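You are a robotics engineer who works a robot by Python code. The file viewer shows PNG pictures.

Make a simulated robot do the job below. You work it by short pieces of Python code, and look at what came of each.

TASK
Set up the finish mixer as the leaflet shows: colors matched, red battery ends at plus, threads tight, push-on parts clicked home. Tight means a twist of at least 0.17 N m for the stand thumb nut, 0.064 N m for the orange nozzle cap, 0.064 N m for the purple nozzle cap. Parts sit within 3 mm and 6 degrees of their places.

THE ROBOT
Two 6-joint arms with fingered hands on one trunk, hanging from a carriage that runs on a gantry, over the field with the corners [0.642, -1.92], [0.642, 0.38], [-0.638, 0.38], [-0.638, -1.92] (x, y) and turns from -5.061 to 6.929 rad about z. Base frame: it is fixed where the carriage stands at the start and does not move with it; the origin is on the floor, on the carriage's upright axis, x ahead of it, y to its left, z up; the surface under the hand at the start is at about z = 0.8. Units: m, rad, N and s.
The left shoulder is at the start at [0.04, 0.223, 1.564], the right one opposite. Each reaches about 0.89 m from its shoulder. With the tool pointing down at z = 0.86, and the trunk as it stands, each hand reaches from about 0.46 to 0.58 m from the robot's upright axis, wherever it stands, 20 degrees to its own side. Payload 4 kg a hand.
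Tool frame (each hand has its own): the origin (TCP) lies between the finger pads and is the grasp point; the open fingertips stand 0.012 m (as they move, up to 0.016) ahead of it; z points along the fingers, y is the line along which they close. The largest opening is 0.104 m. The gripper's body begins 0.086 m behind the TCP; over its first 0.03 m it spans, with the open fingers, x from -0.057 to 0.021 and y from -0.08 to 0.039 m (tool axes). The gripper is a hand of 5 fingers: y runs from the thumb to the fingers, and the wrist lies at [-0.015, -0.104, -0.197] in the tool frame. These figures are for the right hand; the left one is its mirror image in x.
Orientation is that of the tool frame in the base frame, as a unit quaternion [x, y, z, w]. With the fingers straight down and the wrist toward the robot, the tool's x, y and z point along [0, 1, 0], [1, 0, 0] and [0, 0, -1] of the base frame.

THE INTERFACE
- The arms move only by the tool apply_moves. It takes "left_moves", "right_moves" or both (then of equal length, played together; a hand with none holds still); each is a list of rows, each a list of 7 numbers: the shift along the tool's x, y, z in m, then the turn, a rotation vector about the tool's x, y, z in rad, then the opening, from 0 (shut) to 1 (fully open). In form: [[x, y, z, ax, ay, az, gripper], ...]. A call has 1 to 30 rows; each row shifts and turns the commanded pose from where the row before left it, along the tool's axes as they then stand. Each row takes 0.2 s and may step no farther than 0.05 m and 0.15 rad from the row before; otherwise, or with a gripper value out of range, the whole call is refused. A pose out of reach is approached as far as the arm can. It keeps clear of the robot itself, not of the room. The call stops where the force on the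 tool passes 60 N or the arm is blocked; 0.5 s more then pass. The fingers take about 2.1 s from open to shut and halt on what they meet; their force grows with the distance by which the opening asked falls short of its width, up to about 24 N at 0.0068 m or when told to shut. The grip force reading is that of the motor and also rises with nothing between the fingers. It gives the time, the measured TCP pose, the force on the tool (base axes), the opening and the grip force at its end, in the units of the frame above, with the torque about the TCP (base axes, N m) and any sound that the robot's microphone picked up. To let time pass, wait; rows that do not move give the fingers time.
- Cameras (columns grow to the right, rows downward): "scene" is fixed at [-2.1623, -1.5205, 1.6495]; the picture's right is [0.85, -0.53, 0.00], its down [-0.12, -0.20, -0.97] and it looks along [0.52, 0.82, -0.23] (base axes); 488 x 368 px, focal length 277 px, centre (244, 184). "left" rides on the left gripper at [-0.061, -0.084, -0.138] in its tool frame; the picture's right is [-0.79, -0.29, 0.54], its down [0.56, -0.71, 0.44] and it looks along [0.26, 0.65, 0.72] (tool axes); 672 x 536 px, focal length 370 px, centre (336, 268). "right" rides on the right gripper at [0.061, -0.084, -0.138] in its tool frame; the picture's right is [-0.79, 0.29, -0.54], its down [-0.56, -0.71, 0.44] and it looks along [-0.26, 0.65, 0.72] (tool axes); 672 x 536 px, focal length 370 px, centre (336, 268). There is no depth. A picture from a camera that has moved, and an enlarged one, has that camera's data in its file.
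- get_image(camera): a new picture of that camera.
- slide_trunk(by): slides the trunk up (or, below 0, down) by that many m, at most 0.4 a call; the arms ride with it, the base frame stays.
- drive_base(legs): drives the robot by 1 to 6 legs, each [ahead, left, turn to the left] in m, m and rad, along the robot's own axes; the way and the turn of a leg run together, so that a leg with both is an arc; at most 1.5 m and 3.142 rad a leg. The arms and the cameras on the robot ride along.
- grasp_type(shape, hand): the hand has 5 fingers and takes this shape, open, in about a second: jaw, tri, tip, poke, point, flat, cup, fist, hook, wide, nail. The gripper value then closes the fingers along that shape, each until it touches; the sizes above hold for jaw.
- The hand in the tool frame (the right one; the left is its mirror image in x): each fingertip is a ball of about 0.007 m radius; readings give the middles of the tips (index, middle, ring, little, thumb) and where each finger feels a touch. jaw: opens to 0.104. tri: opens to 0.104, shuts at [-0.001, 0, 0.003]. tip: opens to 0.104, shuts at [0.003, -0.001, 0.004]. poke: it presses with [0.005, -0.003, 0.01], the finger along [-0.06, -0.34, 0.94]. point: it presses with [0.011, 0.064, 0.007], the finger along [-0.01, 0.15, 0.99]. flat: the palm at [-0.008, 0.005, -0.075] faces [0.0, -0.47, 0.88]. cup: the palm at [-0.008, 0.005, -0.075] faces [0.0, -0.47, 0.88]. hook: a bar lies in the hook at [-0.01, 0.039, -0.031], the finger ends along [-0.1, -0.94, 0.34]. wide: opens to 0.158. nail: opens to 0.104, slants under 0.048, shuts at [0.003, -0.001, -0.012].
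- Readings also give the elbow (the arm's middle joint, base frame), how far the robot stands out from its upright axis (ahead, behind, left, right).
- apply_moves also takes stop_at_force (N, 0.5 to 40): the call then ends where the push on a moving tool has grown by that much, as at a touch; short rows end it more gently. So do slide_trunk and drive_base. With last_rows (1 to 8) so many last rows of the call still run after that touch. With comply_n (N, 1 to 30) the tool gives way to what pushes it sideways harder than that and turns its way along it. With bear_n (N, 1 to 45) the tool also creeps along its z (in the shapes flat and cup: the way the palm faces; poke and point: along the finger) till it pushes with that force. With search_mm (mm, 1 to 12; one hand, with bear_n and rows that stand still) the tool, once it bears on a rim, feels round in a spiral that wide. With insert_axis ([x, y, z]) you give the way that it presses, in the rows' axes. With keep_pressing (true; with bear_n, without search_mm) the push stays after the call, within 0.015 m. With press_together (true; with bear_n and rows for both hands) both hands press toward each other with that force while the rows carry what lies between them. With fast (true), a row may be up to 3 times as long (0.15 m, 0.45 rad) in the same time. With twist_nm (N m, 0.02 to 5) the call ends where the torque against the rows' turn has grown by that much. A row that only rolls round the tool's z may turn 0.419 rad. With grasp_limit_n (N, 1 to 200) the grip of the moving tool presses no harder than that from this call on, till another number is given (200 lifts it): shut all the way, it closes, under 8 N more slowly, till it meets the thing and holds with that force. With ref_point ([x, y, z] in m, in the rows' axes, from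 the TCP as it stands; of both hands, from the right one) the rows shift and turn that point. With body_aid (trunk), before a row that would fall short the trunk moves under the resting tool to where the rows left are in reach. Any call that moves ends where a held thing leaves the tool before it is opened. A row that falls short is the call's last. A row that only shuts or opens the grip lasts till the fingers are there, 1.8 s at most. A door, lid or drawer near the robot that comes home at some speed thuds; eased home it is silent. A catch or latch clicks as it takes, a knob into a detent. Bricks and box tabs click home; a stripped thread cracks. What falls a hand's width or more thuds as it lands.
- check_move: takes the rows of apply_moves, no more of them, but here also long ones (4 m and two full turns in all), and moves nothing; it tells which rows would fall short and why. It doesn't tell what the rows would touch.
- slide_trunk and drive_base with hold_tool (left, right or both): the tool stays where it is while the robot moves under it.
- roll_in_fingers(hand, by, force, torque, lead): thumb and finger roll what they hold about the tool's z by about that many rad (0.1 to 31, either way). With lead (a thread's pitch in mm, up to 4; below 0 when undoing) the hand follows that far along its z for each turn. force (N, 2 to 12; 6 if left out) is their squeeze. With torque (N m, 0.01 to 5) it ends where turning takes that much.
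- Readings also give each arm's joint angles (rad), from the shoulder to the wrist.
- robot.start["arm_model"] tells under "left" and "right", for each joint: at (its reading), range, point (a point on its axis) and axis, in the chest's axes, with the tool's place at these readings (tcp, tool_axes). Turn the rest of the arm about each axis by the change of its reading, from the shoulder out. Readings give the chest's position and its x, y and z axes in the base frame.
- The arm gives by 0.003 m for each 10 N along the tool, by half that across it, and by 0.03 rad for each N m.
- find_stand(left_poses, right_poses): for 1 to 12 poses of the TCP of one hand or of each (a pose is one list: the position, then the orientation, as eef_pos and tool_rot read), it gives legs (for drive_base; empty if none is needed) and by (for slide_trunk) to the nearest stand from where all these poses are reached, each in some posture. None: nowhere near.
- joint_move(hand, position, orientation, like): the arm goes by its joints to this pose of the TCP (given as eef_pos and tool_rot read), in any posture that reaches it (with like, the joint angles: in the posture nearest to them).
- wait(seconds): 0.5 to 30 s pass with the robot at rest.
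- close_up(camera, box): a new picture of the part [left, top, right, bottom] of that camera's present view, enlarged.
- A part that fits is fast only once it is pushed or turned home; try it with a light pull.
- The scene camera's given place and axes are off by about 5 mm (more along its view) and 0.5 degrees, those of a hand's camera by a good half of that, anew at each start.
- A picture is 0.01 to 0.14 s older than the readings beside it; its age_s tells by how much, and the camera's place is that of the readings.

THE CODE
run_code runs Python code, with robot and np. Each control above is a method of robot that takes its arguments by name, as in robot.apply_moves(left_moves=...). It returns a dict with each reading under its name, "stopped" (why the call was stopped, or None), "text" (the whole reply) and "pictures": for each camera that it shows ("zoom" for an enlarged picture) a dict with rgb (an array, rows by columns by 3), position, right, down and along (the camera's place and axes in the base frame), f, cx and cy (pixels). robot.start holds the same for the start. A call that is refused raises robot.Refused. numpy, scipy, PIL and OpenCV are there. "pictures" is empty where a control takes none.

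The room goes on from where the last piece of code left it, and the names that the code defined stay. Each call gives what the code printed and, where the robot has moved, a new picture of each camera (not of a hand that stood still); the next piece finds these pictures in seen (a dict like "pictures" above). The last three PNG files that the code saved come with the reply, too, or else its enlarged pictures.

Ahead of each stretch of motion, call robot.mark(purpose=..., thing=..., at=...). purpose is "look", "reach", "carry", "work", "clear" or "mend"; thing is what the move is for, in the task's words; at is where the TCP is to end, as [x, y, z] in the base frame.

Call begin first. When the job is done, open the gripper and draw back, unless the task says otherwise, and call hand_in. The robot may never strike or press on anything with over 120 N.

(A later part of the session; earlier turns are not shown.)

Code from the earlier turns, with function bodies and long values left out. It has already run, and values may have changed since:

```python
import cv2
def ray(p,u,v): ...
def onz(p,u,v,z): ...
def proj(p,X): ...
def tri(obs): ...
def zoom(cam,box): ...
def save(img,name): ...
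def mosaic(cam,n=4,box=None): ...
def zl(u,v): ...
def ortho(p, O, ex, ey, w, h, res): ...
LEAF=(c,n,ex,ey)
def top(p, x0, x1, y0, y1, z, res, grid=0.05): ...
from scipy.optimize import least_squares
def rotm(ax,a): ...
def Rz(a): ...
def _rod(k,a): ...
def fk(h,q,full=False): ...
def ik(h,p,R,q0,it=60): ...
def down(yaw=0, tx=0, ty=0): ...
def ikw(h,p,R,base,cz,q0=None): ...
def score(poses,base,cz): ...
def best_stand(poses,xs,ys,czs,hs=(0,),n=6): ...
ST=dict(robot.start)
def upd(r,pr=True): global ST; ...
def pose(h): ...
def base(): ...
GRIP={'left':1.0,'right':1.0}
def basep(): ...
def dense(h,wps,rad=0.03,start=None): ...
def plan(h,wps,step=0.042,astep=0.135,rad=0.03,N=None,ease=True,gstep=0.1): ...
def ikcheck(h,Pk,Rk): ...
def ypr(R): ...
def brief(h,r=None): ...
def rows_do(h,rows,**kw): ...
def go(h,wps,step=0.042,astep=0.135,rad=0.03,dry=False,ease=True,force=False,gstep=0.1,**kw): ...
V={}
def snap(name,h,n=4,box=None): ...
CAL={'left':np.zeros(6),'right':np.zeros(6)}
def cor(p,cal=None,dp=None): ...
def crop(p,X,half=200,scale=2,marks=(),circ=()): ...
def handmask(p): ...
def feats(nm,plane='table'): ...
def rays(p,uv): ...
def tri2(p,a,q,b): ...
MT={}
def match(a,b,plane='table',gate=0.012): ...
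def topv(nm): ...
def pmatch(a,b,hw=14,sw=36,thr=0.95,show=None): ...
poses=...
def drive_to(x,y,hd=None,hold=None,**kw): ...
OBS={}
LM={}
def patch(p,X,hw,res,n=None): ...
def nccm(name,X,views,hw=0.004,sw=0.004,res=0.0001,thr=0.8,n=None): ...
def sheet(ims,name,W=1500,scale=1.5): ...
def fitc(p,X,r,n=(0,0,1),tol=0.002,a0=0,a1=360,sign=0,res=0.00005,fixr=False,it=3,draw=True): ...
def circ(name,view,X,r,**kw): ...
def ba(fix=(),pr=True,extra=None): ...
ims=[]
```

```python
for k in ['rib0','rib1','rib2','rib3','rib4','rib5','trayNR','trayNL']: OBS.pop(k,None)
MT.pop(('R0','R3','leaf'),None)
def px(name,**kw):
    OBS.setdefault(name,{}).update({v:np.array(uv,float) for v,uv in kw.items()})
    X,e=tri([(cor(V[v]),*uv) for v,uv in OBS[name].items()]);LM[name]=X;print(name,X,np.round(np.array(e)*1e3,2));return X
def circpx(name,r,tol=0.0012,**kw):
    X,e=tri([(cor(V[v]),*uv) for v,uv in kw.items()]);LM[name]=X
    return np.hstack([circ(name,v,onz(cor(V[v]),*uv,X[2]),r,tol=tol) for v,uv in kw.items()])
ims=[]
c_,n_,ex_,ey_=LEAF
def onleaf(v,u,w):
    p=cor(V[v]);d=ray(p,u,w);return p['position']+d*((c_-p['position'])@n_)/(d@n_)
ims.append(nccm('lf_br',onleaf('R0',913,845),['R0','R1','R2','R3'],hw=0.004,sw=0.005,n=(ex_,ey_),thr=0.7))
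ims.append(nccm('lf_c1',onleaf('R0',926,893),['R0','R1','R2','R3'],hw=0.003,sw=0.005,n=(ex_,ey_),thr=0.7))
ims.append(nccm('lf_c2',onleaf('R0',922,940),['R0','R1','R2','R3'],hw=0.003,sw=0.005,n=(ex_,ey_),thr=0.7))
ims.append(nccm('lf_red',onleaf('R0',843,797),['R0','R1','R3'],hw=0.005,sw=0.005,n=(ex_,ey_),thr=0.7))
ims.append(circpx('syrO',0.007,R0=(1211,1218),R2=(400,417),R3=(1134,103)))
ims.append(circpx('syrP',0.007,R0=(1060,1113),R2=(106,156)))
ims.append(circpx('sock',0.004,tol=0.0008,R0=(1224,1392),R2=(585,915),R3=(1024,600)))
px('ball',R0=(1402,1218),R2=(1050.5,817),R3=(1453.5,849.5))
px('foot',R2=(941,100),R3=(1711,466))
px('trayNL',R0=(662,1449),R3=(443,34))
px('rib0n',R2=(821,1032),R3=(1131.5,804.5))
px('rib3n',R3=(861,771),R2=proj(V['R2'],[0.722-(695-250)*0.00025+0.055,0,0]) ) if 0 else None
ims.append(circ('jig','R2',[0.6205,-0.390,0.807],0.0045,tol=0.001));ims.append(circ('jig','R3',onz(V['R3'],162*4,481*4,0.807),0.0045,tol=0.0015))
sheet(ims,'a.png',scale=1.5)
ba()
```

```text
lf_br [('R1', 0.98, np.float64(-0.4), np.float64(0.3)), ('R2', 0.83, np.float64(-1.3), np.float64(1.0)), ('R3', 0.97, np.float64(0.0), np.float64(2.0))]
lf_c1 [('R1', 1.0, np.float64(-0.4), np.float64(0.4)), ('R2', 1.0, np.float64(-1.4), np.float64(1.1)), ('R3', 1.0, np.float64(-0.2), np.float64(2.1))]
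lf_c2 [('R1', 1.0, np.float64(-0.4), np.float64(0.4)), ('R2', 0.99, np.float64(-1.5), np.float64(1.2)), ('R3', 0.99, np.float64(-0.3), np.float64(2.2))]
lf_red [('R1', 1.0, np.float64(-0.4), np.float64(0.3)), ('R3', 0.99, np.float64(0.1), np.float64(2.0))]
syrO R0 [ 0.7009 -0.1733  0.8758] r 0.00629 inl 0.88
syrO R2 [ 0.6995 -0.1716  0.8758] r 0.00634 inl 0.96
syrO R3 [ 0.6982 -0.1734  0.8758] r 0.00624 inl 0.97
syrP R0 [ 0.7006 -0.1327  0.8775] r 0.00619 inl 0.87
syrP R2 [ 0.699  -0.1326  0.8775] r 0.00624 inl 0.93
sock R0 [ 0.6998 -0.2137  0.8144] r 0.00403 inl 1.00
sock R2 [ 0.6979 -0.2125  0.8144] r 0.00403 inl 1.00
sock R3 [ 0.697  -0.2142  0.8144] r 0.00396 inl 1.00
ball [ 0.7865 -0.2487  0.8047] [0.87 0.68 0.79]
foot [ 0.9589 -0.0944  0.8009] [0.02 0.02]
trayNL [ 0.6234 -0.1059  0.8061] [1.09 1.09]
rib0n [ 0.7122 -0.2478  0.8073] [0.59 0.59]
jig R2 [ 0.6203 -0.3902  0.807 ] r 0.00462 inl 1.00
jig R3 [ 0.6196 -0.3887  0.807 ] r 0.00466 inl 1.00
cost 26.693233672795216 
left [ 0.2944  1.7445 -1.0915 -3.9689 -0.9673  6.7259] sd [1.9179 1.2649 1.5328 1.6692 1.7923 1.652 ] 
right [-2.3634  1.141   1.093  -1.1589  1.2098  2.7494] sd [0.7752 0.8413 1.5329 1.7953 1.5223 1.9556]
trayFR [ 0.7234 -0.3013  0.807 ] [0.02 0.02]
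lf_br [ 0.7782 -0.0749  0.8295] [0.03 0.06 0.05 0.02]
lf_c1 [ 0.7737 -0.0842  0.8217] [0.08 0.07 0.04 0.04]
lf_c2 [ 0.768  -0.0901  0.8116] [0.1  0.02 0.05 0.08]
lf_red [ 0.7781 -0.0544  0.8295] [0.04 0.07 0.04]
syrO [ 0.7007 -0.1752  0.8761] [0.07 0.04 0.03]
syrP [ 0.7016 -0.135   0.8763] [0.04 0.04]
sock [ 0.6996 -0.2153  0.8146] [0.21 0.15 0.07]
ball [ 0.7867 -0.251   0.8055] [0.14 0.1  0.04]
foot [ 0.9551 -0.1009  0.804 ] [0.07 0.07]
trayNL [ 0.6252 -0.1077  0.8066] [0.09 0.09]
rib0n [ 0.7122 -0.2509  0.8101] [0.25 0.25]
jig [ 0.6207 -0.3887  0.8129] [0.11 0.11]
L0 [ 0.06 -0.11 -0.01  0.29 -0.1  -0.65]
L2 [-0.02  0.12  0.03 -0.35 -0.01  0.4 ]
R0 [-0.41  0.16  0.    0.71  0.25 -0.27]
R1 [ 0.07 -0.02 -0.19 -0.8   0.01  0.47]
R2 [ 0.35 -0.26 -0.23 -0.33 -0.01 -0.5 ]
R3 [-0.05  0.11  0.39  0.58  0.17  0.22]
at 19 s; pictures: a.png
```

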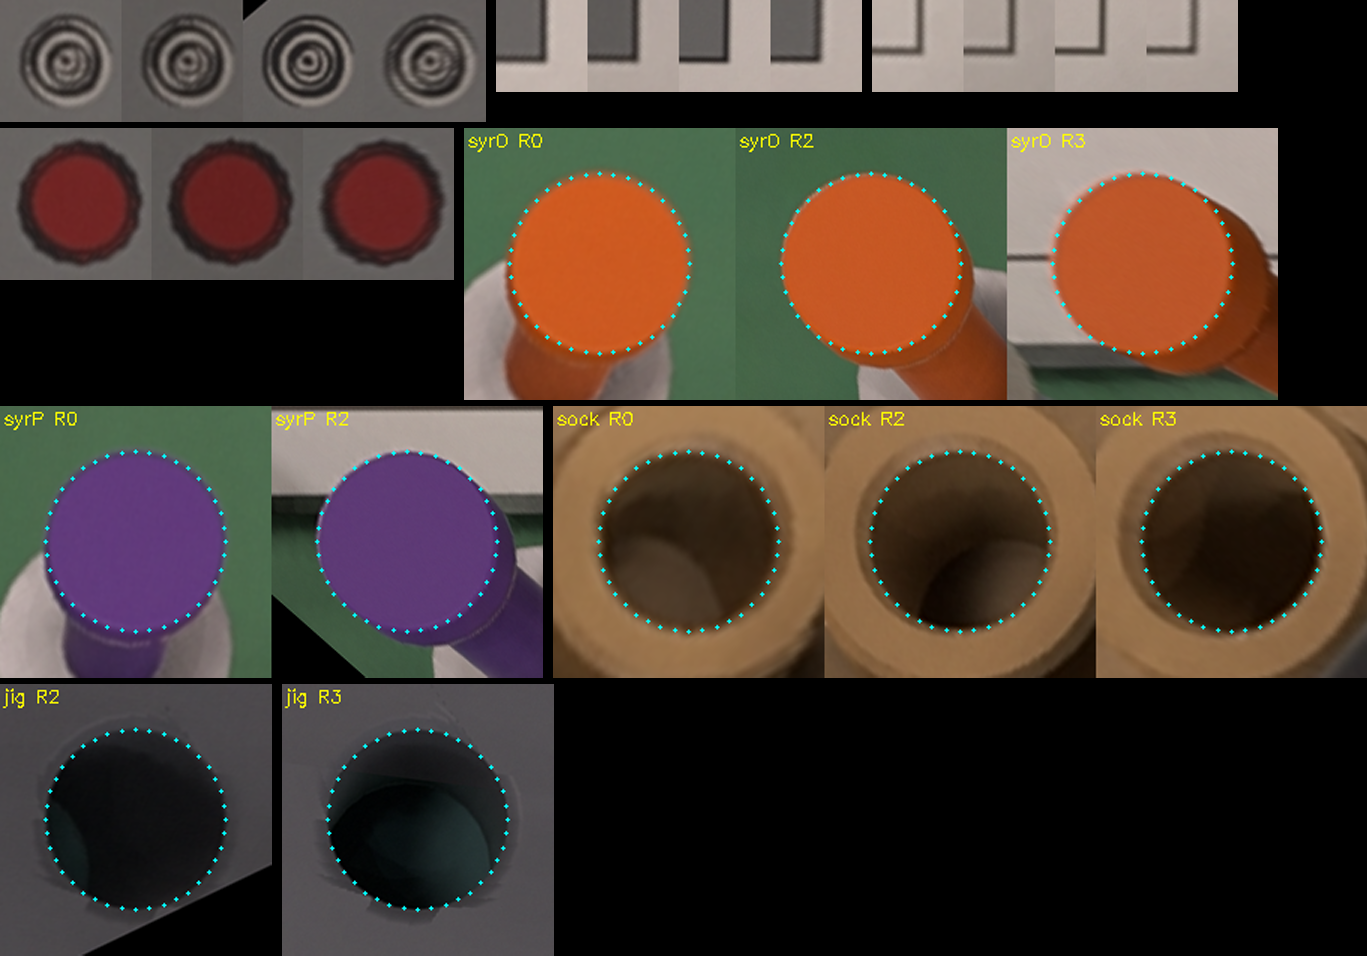

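```python
def basis(n):
    n=np.array(n,float);n/=np.linalg.norm(n);a=np.array([1.,0,0]) if abs(n[0])<0.9 else np.array([0,1.,0])
    e1=a-n*(a@n);e1/=np.linalg.norm(e1);return e1,np.cross(n,e1),n
def ring(C,n,r,k=48):
    e1,e2,n=basis(n);a=np.linspace(0,2*np.pi,k,endpoint=False);D=np.outer(np.cos(a),e1)+np.outer(np.sin(a),e2)
    return np.asarray(C)+r*D,np.cross(n,D),D
def cyl_edges(cam,A,B,r,r2=None,rings=(),k=20,ends=(True,True)):
    A=np.array(A,float);B=np.array(B,float);n=(B-A)/np.linalg.norm(B-A);r2=r if r2 is None else r2
    w=cam-A;w=w-n*(w@n);d=np.linalg.norm(w);w/=d;s=np.cross(n,w);cs=min(0.99,r/d);P=[];T=[]
    t=np.linspace(0.06,0.94,k)[:,None]
    for sg in(1,-1):
        o=w*cs+sg*s*np.sqrt(1-cs*cs);P.append((A+o*r)*(1-t)+(B+o*r2)*t);T.append(np.tile(n,(k,1)))
    for C,rr,out,use in[(A,r,-n,ends[0]),(B,r2,n,ends[1])]+[(A+n*x,r,None,True) for x in rings]:
        if not use: continue
        p,tt,D=ring(C,n,rr);vis=((cam-p)*D).sum(1)>0
        if out is not None and (cam-C)@out>0: vis[:]=True
        P.append(p[vis]);T.append(tt[vis])
    return np.vstack(P),np.vstack(T)
def efit(views,model,x0,sig,win=(12,6,3),show=True,half=230,scale=1.5,free=None,ign=None,thr=1.5):
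    x=np.array(x0,float);x0=x.copy();sig=np.array(sig,float);cs=[cor(V[v]) if isinstance(v,str) else v for v in views]
    blur={}
    for w in win:
        data=[]
        for ci,p in enumerate(cs):
            P,T=model(x,p['position']);q=proj(p,P);t=proj(p,P+T*1e-4)-q;t/=np.linalg.norm(t,axis=1)[:,None]+1e-12;nr=np.c_[-t[:,1],t[:,0]]
            if ci not in blur: blur[ci]=cv2.GaussianBlur(p['rgb'],(0,0),1.0)
            s=np.arange(-w,w+0.01,0.5);S=0
            for o in(-2,0,2):
                Q=(q[:,None]+t[:,None]*o+nr[:,None]*s[None,:,None]-0.5).astype(np.float32)
                S=S+cv2.remap(blur[ci],Q[...,0],Q[...,1],cv2.INTER_LINEAR).astype(np.float32)/3
            G=np.linalg.norm(np.gradient(cv2.GaussianBlur(S,(0,0),sigmaX=1.2,sigmaY=0.01),axis=1),axis=2)
            Gw=G*np.exp(-0.5*(s/w)**2);j=Gw.argmax(1);ok=(G.max(1)>thr)&(j>0)&(j<len(s)-1)
            if ign is not None: ok&=~ign(ci,q)
            data.append((p,ok,q+nr*s[j][:,None],nr,P))
        n0=[len(d[1]) for d in data]
        def f(y):
            out=[(y-x0)/sig*0.7]
            for (p,ok,tg,nr,P0) in data:
                P,_=model(y,p['position'])
                if len(P)!=len(P0):
                    from scipy.spatial import cKDTree
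                    P=P[cKDTree(P).query(P0)[1]]
                e=((proj(p,P)-tg)*nr).sum(1)[ok];c=max(1.0,w/5);out.append(np.sign(e)*np.sqrt(np.log1p((e/c)**2)))
            return np.concatenate(out)
        x=least_squares(f,x,x_scale=sig,diff_step=None).x
    ims=[]
    for (p,ok,tg,nr,P0) in data:
        P,_=model(x,p['position']);q=proj(p,P);c=(q.min(0)+q.max(0))/2;hf=int(max(q.max(0)-q.min(0))/2+25);sc=min(3,300/hf)
        im=crop(p,c,hf,sc);o=np.array([int(c[0])-hf,int(c[1])-hf])
        for a in (q-o)*sc: cv2.circle(im,(int(a[0]),int(a[1])),1,(0,255,255),-1)
        ims.append(im)
    return x,ims
def batt(x,cam):
    c=x[:3];d=np.array([np.cos(x[3])*np.cos(x[6]),np.sin(x[3])*np.cos(x[6]),np.sin(x[6])]);L=x[4]
    return cyl_edges(cam,c-d*L/2,c+d*L/2,x[5],rings=(L*0.75,))
b1,i1=efit(['R0','R2','R3'],batt,[0.686,-0.2235,0.8145,np.radians(-41),0.048,0.007,0],[.003,.003,.003,.1,.003,.001,.02],win=(20,10,5,3));print(b1,np.degrees(b1[3]))
b2,i2=efit(['R2','R3'],batt,[0.689,-0.359,0.8072,np.radians(139),b1[4],b1[5],0],[.003,.003,.001,.1,.0001,.0001,.02],win=(15,10,5,3));print(b2,np.degrees(b2[3]))
sheet(i1+i2,'a.png',scale=0.8)
```

```text
[ 0.6868 -0.2265  0.8138 -0.734   0.0489  0.0069  0.0041] -42.05569036764719
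[ 0.6893 -0.3587  0.8072  2.3934  0.0489  0.0071 -0.0413] 137.12954042633504
at 19 s; pictures: a.png
```

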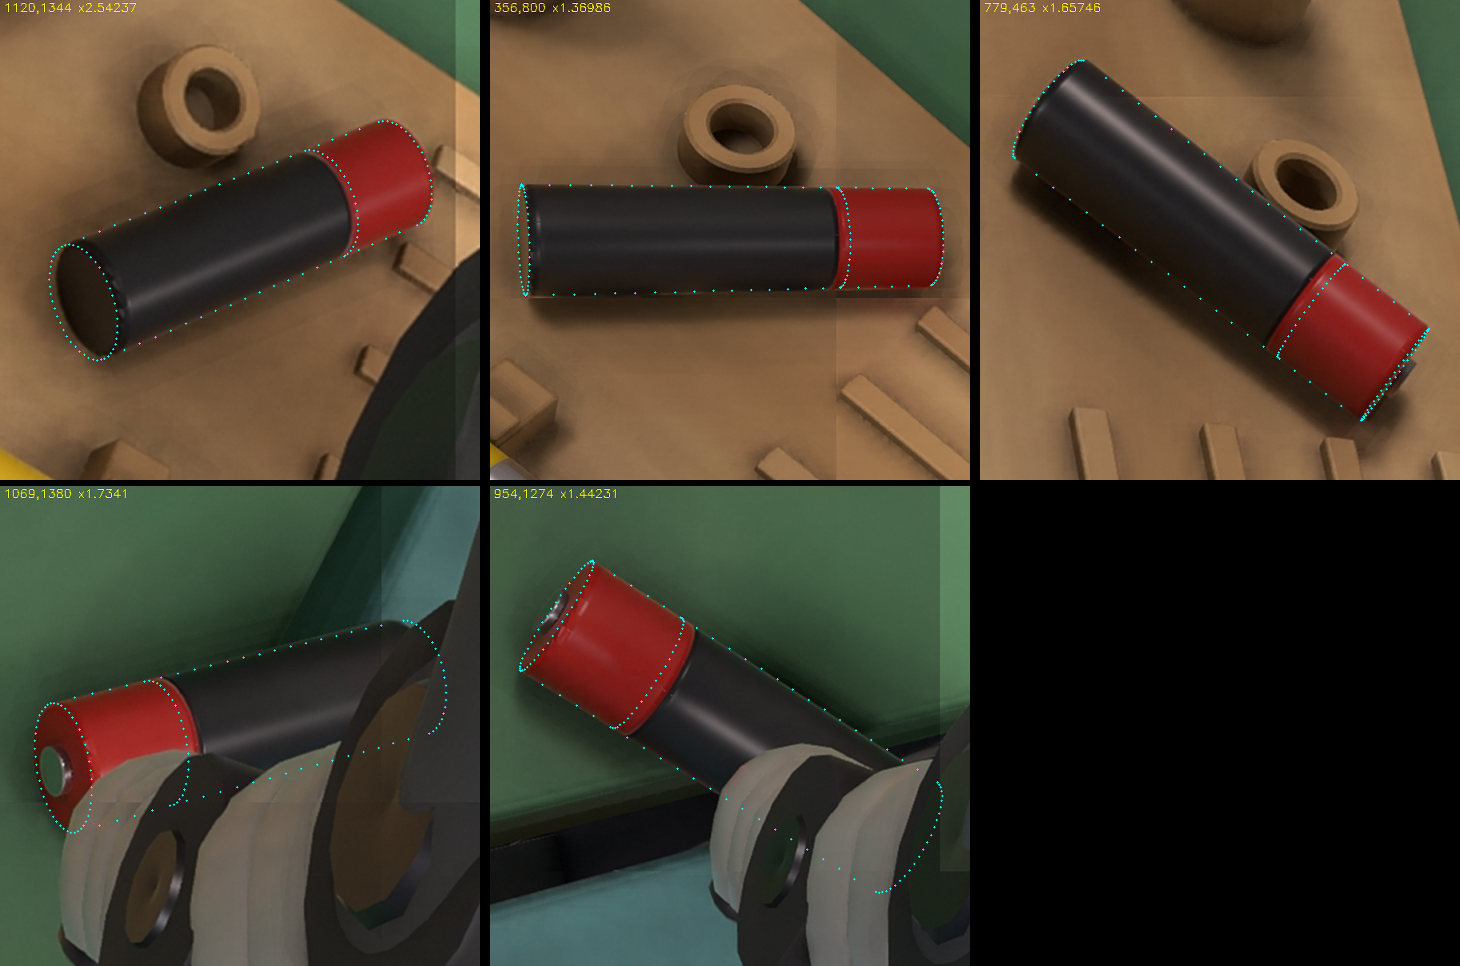

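```python
def batt(x,cam):
    c=x[:3];d=np.array([np.cos(x[3])*np.cos(x[6]),np.sin(x[3])*np.cos(x[6]),np.sin(x[6])]);L=x[4]
    return cyl_edges(cam,c-d*L/2,c+d*L/2,x[5],rings=(L*0.722,))
b1,i1=efit(['R0','R2','R3'],batt,b1,[.003,.003,.003,.1,.003,.001,.002],win=(8,5,3));print(b1,np.degrees(b1[3]))
hm2=[handmask(V['R2']),handmask(V['R3'])]
polys=[np.array([[1120,1600],[1150,1565],[1215,1560],[1300,1550],[1330,1480],[1400,1380],[1600,1380],[1600,1800],[1110,1800]]),np.array([[1135,1560],[1160,1505],[1215,1490],[1300,1500],[1330,1490],[1500,1400],[1500,1800],[1135,1800]])]
ign=lambda ci,q:np.array([cv2.pointPolygonTest(polys[ci].astype(np.float32),(float(a),float(b)),True)>-4 for a,b in q])
b2[6]=0
b2,i2=efit(['R2','R3'],batt,b2,[.003,.003,.001,.1,.0001,.0001,.002],win=(10,5,3),ign=ign);print(b2,np.degrees(b2[3]))
sheet(i1+i2,'a.png',scale=0.8)
print(ST['right_fingertips'],ST['right_finger_gap'])
```

```text
[ 0.6868 -0.2265  0.8139 -0.7355  0.0489  0.0069  0.0057] -42.14009962921616
[ 0.6897 -0.3585  0.8065  2.4158  0.0491  0.007  -0.0036] 138.41701155727503
[[0.007, 0.0216, 0.0048], [-0.0103, -0.0039, -0.0468], [-0.0256, -0.0061, -0.0562], [-0.0425, -0.0097, -0.0619], [-0.0002, -0.0234, 0.0034]] 0.0329
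at 19 s; pictures: a.png
```

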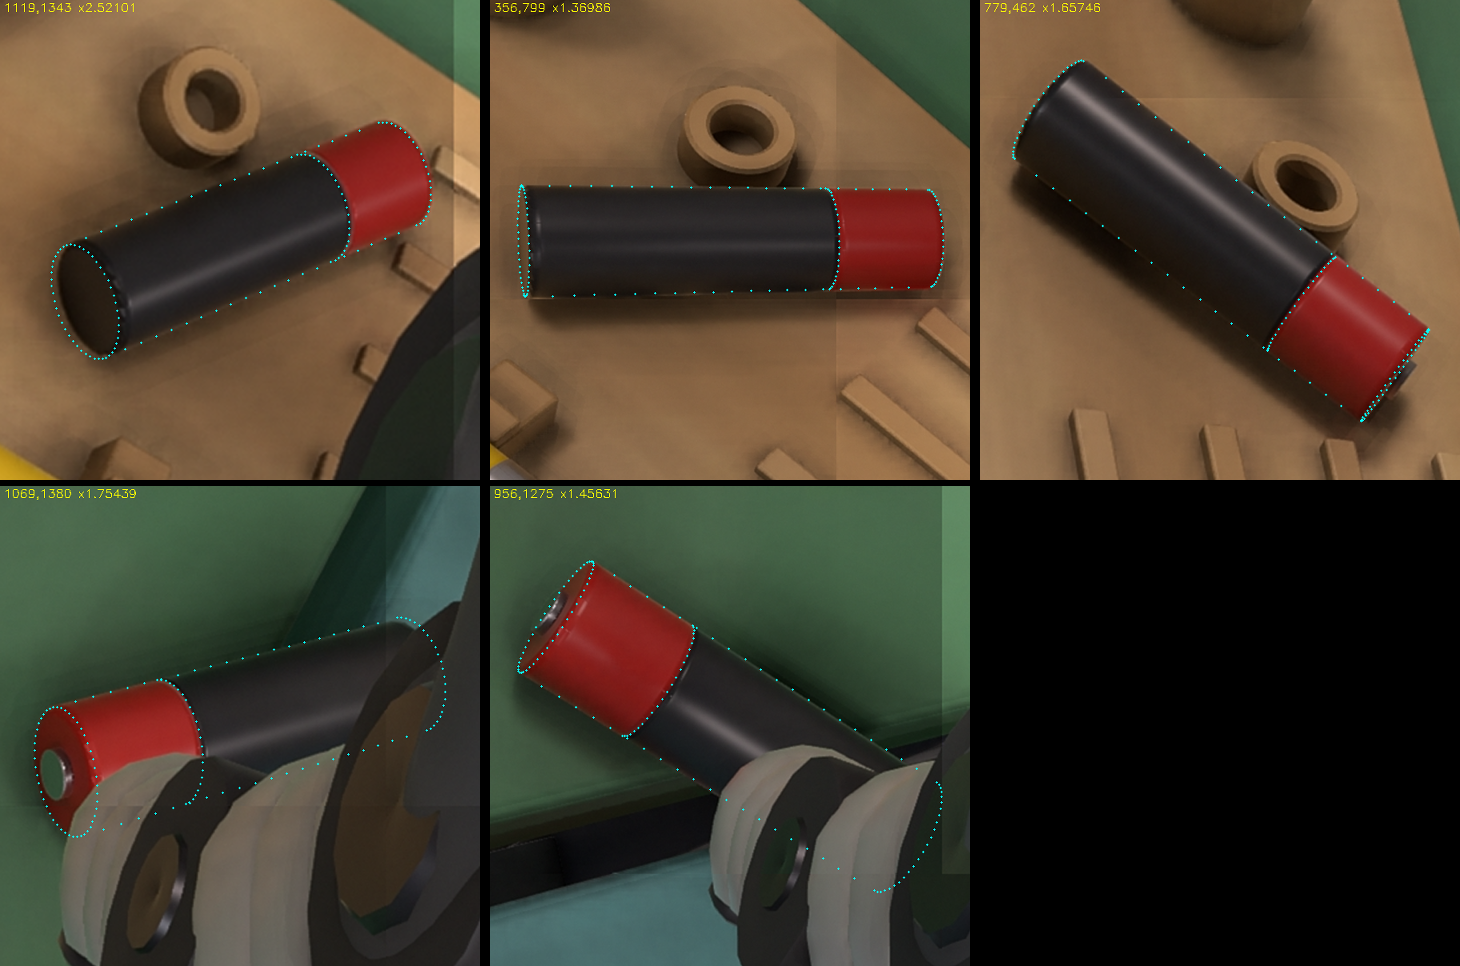

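```python
PIN={'right':np.array([0.0033,-0.0005,0.004]),'left':np.array([-0.0033,-0.0005,0.004])}
def tcp_for(X,R,off): return np.asarray(X,float)-R@np.asarray(off,float)
R=down(37);T=tcp_for([b2[0],b2[1],0.8072],R,PIN['right']);print(T)
robot.mark(purpose='reach',thing='first battery',at=list(T))
go('right',[(T+[0,0,0.008],R,0.28)])
r=go('right',[(T+[0,0,-0.002],R)],step=0.004,ease=False,stop_at_force=2.5)
print(r['text'])
```

```text
[ 0.6921 -0.3608  0.8112]
right t 19.6 pos [ 0.6919 -0.3602  0.8199] ypr [37.1 -0.1 -0.2] F [-0.4, 0.2, -0.3] T [-0.01, 0.05, 0.0] gap 0.0265 gf 0.0
  | right joints allow a turn about the tool's z of: [3.316, -0.873]
right t 20.9 pos [ 0.6915 -0.3616  0.8119] ypr [36.8  0.1  0.2] F [-0.4, 0.7, 1.2] T [-0.01, 0.02, 0.02] gap 0.028 gf 0.1
  STOPPED: stopped in row 3 (right hand): the force on the tool changed by as much as was asked; the commanded pose now lies on the row's line, as far along as the tool got
  | right_touch: [[0.0113, 0.0223, 0.0124], -, -, -, -]
  | right joints allow a turn about the tool's z of: [3.316, -0.873]
  | stopped in row 3 (right hand): the force on the tool changed by as much as was asked; the commanded pose now lies on the row's line, as far along as the tool got
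t: 20.9
left_eef_pos: [0.7272, 0.432, 0.9262]
left_tool_rot: [0.707, 0.707, 0.001, 0.0]
left_ft_force: [-0.3, 0.1, 0.4]
left_wrist_torque: [0.04, 0.01, 0.02]
left_finger_gap: 0.1037
left_grip_force: 0.0
left_shape: jaw
left_fingertips: [[-0.0115, 0.0583, 0.003], [0.0101, 0.0595, 0.0036], [0.0309, 0.0594, 0.0003], [0.0539, 0.0556, -0.018], [0.0004, -0.0592, 0.0016]]
left_joint angles: [0.105, 0.272, 0.0, 1.808, 0.244, -1.26, 0.066]
left_elbow: [0.3176, 0.3953, 1.0469]
right_eef_pos: [0.6915, -0.3616, 0.8119]
right_tool_rot: [0.448, 0.894, 0.0, -0.002]
right_ft_force: [-0.4, 0.7, 1.2]
right_wrist_torque: [-0.01, 0.02, 0.02]
right_finger_gap: 0.028
right_grip_force: 0.1
right_shape: tip
right_fingertips: [[0.0069, 0.0211, 0.0034], [-0.0103, -0.0039, -0.0468], [-0.0256, -0.0061, -0.0562], [-0.0425, -0.0097, -0.0619], [-0.0002, -0.0234, 0.0034]]
right_touch: [[0.0113, 0.0223, 0.0124], -, -, -, -]
right_joint angles: [0.148, 0.557, 0.0, 1.306, 1.061, -1.065, -0.932]
right_elbow: [0.327, -0.3226, 1.0892]
right joints allow a turn about the tool's z of: [3.316, -0.873]
trunk travel left (down, up): [-0.548, 0.252]
robot x, y, heading: [0.2145, 0.0782, -0.004]
stands out: [0.59, 0.094, 0.414, 0.571]
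chest position: [0.2133, 0.0803, 1.3737]
chest axes: [[1.0, -0.0008, 0.0], [0.0008, 1.0, 0.0], [0.0, 0.0, 1.0]]
stopped in row 3 (right hand): the force on the tool changed by as much as was asked; the commanded pose now lies on the row's line, as far along as the tool got
at 21 s; pictures: scene, right
```

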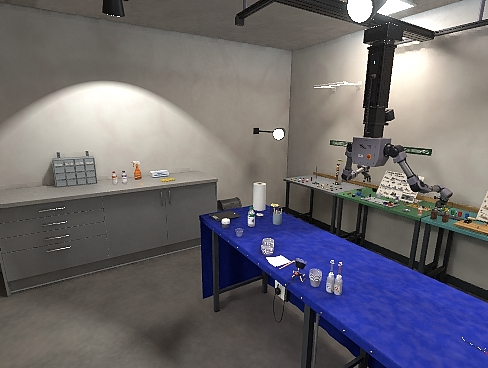

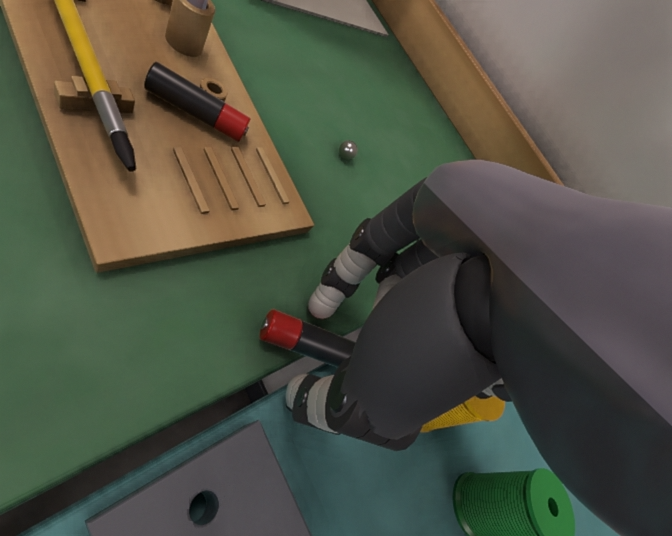

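```python
def grip(h,g,limit=None,dz=0.0,**kw):
    rows=[]
    if dz: rows.append([0,0,dz,0,0,0,GRIP[h]])
    rows.append([0,0,0,0,0,0,g])
    if limit: kw['grasp_limit_n']=limit
    r=rows_do(h,rows,**kw);tp=ST[h+'_fingertips'];print('  tips',tp[0],tp[1],tp[4]);return r
robot.mark(purpose='reach',thing='first battery',at=list(pose('right')[0]))
grip('right',0.0,limit=12,dz=-0.0004)
snap('R4','right')
save(V['R4']['rgb'][1000:1800,900:1700],'a.png')
```

```text
right t 22.6 pos [ 0.6909 -0.3617  0.8135] ypr [36.8  0.1  0.2] F [0.0, -0.4, 0.2] T [0.01, -0.03, 0.0] gap 0.0083 gf 11.5
  | right_touch: [[0.0044, 0.0054, 0.0035], -, -, -, [0.0003, -0.0071, 0.0044]]
  | right joints allow a turn about the tool's z of: [3.316, -0.873]
  tips [0.006, 0.0086, 0.0036] [-0.0102, -0.0036, -0.0519] [-0.0009, -0.0124, 0.0011]
at 23 s; pictures: scene, right, a.png
```

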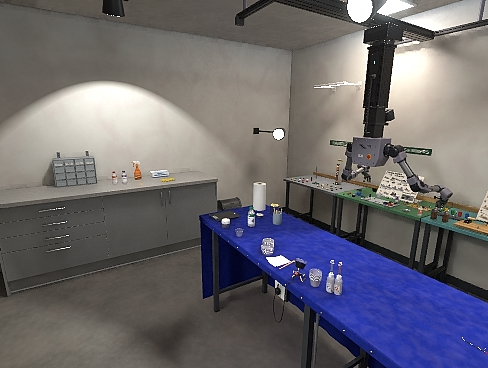

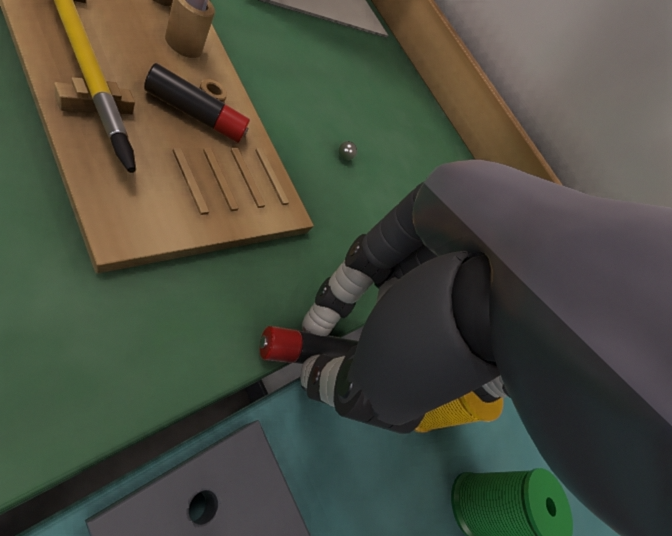

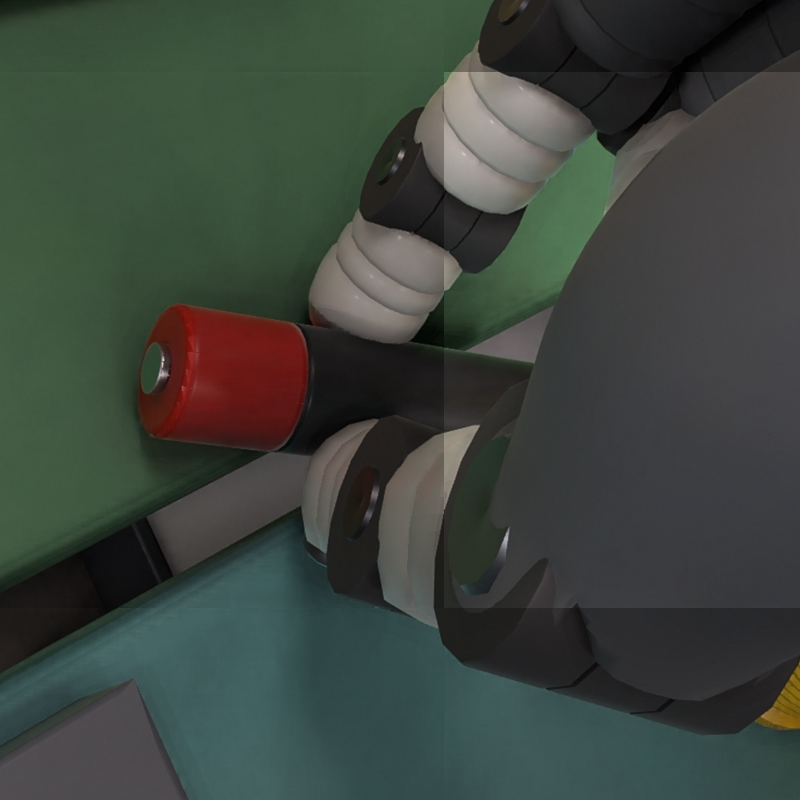

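```python
def inpoly(polys):
    return lambda ci,q:np.array([cv2.pointPolygonTest(np.array(polys[ci],np.float32),(float(a),float(b)),True)>-3 for a,b in q])
HP=[[[1200,1600],[1200,1480],[1235,1430],[1280,1412],[1330,1425],[1385,1420],[1425,1370],[1440,1250],[1700,1250],[1700,1700]]]
x0=b2.copy();x0[3]=np.radians(155);x0[:3]=[0.689,-0.3585,0.8085]
bh,i2=efit(['R4'],batt,x0,[.003,.003,.003,.2,.0001,.0001,.1],win=(30,20,10,5,3),ign=inpoly(HP));print(bh,np.degrees(bh[[3,6]]))
p,R=pose('right');print('in tool',R.T@(bh[:3]-p))
sheet(i2,'a.png',scale=1.3)
```

```text
[ 0.6875 -0.361   0.8085  2.5992  0.0491  0.007  -0.0392] [148.9233  -2.2471]
in tool [ 0.0026 -0.0023  0.005 ]
at 23 s; pictures: a.png
```

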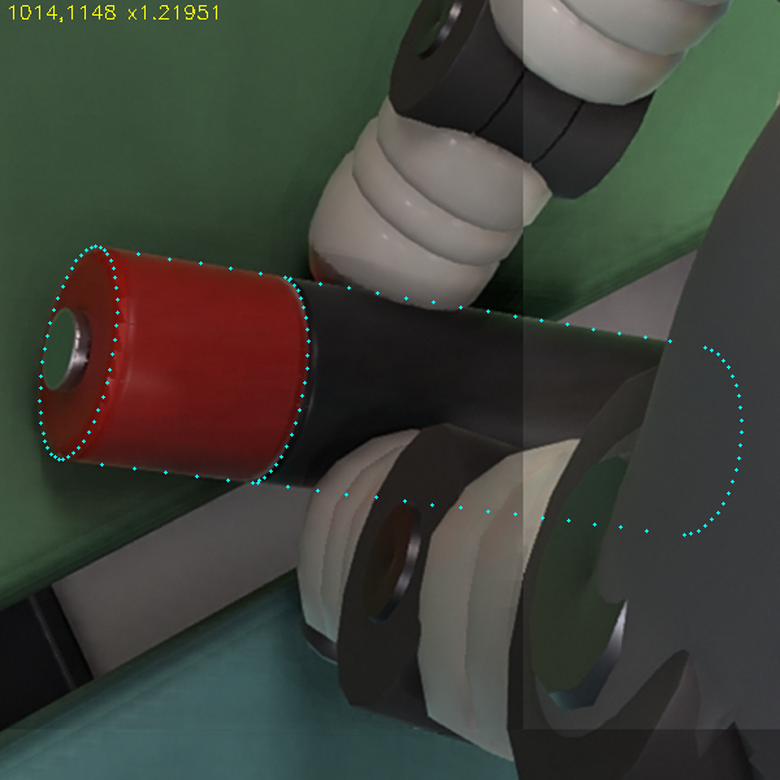

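```python
p,R=pose('right')
robot.mark(purpose='carry',thing='first battery',at=[0.53,-0.04,0.89])
go('right',[(p+[0,0,0.06],R),([0.615,-0.18,0.895],down(-22))],rad=0.04)
drive_to(0.125,0.22)
snap('R5','right');snap('L3','left')
print(ST['right_finger_gap'],ST.get('right_touch'))
save(top(cor(V['R5']),0.42,0.60,-0.09,0.15,0.81,0.0002,0.01),'a.png')
```

```text
right t 25.2 pos [ 0.617  -0.1798  0.8959] ypr [-21.5  -0.2   0. ] F [-0.3, 0.7, -0.1] T [0.03, 0.0, 0.02] gap 0.008 gf 11.7
  | right_touch: [[0.0049, 0.0055, 0.0049], -, -, -, [0.0015, -0.0084, 0.0038]]
  | right joints allow a turn about the tool's z of: [0.0, -2.269]
base [ 0.1268  0.2219 -0.0026] 1.3743 None L [0.6416 0.5731 0.927 ] R [ 0.5288 -0.0391  0.8949]
0.008 [[0.0048, 0.004, 0.0044], None, None, None, [0.0002, -0.0071, 0.0043]]
at 27 s; pictures: scene, right, left, a.png
```

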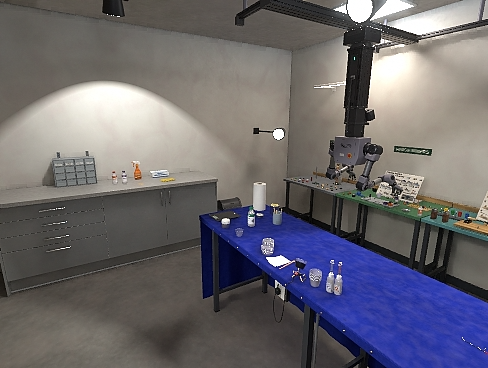

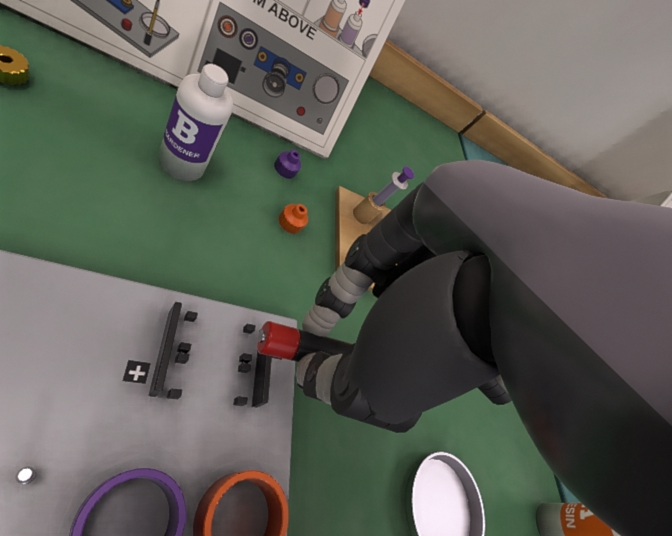

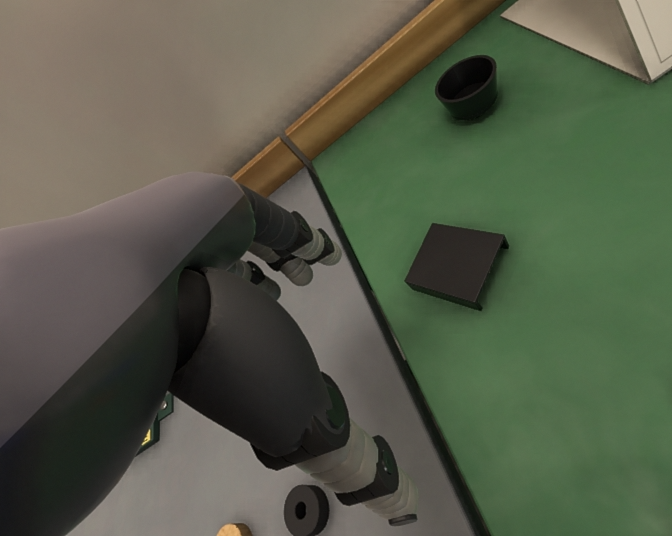

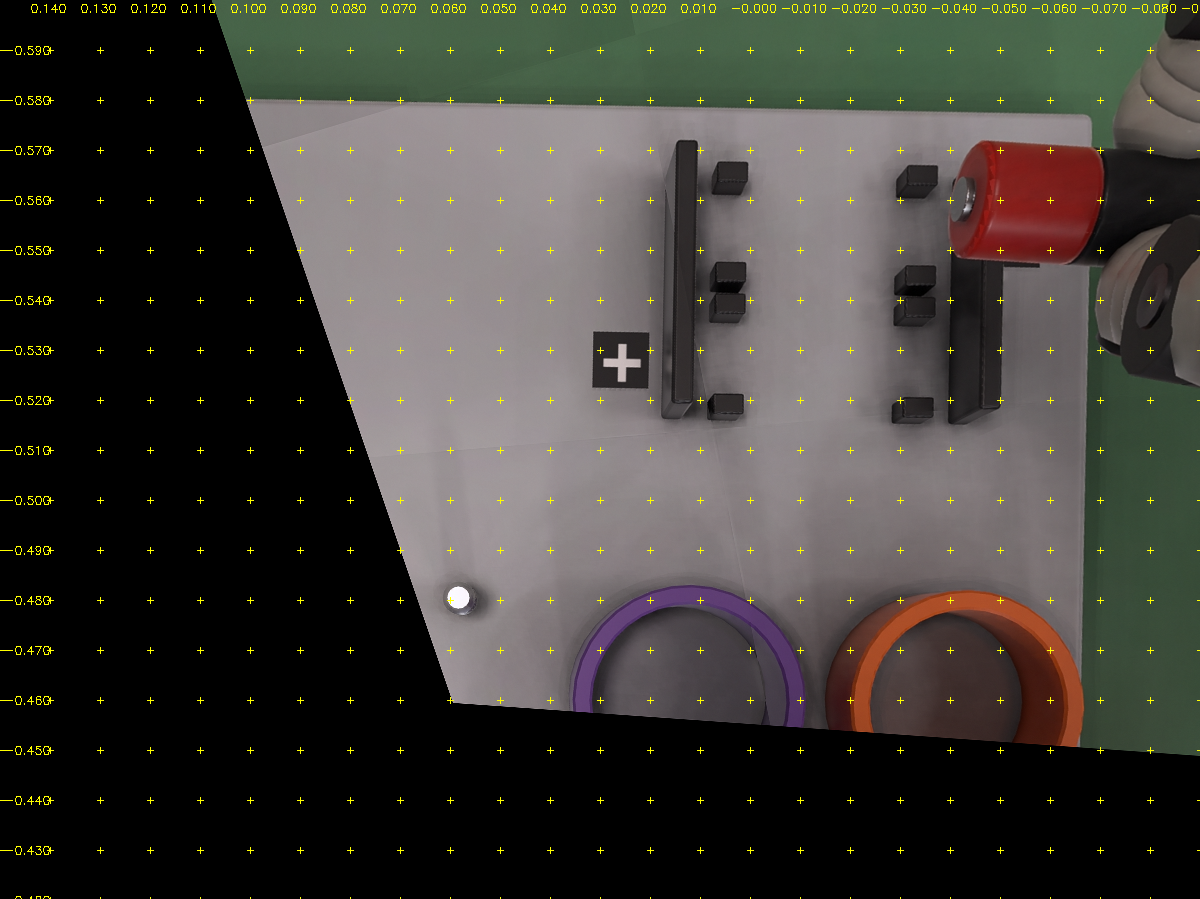

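```python
for a,b in [('R0','R5'),('R1','R5'),('L0','R5')]: print(a,b,match(a,b,'leaf'))
ims=[]
def addobs(name,view,hw=0.004,sw=0.004,n=None,ref=None,thr=0.8):
    ref=ref or list(OBS[name])[0];old=OBS[name][ref].copy();p=cor(V[ref]);nn=np.array([0,0,1.]) if n is None else np.cross(*n)
    d=ray(p,*old);X=p['position']+d*((LM[name]-p['position'])@nn)/(d@nn)
    return nccm(name,X,[ref,view],hw=hw,sw=sw,n=n,thr=thr)
for k in('lf_br','lf_c1','lf_c2','lf_red'): ims.append(addobs(k,'R5',n=(ex_,ey_)))
ims.append(circ('syrP','R5',LM['syrP'],0.0063,tol=0.0015))
for k in('lf_c1','lf_c2'): pass
ims.append(circ('syrO','R4',LM['syrO'],0.0063,tol=0.0015)) if proj(V['R4'],LM['syrO'])[1]>60 else None
ims.append(circ('sock','R4',LM['sock'],0.004,tol=0.0008))
ims.append(circ('jig','R4',LM['jig'],0.0045,tol=0.0015))
ims.append(circpx('capO',0.002,tol=0.0008,R0=(607,1144),R5=(301*4,209.5*4)))
ims.append(circpx('capP',0.002,tol=0.0008,R0=(729,941),R5=(293.5*4,154*4)))
ims.append(circpx('botB',0.009,R0=(248,620),R5=(215*4,73.5*4)))
ims.append(circpx('nut2',0.003,L0=(2244,799),R5=(6*4,58*4)))
sheet(ims,'b.png',scale=1.3)
z=zoom('right',[115,285,283,419]);save(cv2.resize(z['rgb'],None,fx=2,fy=2,interpolation=cv2.INTER_CUBIC),'a.png')
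```

```text
R0 R5 160
R1 R5 157
L0 R5 111
lf_br [('R5', 0.98, np.float64(0.8), np.float64(-0.4))]
lf_c1 [('R5', 1.0, np.float64(0.8), np.float64(-0.3))]
lf_c2 [('R5', 0.99, np.float64(0.9), np.float64(-0.3))]
lf_red [('R5', 0.99, np.float64(0.6), np.float64(-0.4))]
syrP R5 [ 0.7023 -0.1367  0.8763] r 0.00635 inl 0.83
sock R4 [ 0.6993 -0.2142  0.8146] r 0.00395 inl 0.99
jig R4 [ 0.6204 -0.3877  0.8129] r 0.00450 inl 1.00
capO R0 [ 0.6696 -0.0631  0.8209] r 0.00238 inl 1.00
capO R5 [ 0.6696 -0.0636  0.8209] r 0.00232 inl 1.00
capP R0 [ 0.7297 -0.055   0.8196] r 0.00238 inl 0.95
capP R5 [ 0.7309 -0.0541  0.8196] r 0.00210 inl 0.67
botB R0 [0.6896 0.031  0.8847] r 0.00815 inl 0.51
botB R5 [0.6884 0.03   0.8847] r 0.00813 inl 0.54
nut2 L0 [0.7051 0.141  0.8155] r 0.00338 inl 0.82
nut2 R5 [0.7042 0.1404 0.8155] r 0.00324 inl 0.80
at 27 s; pictures: b.png, a.png
```

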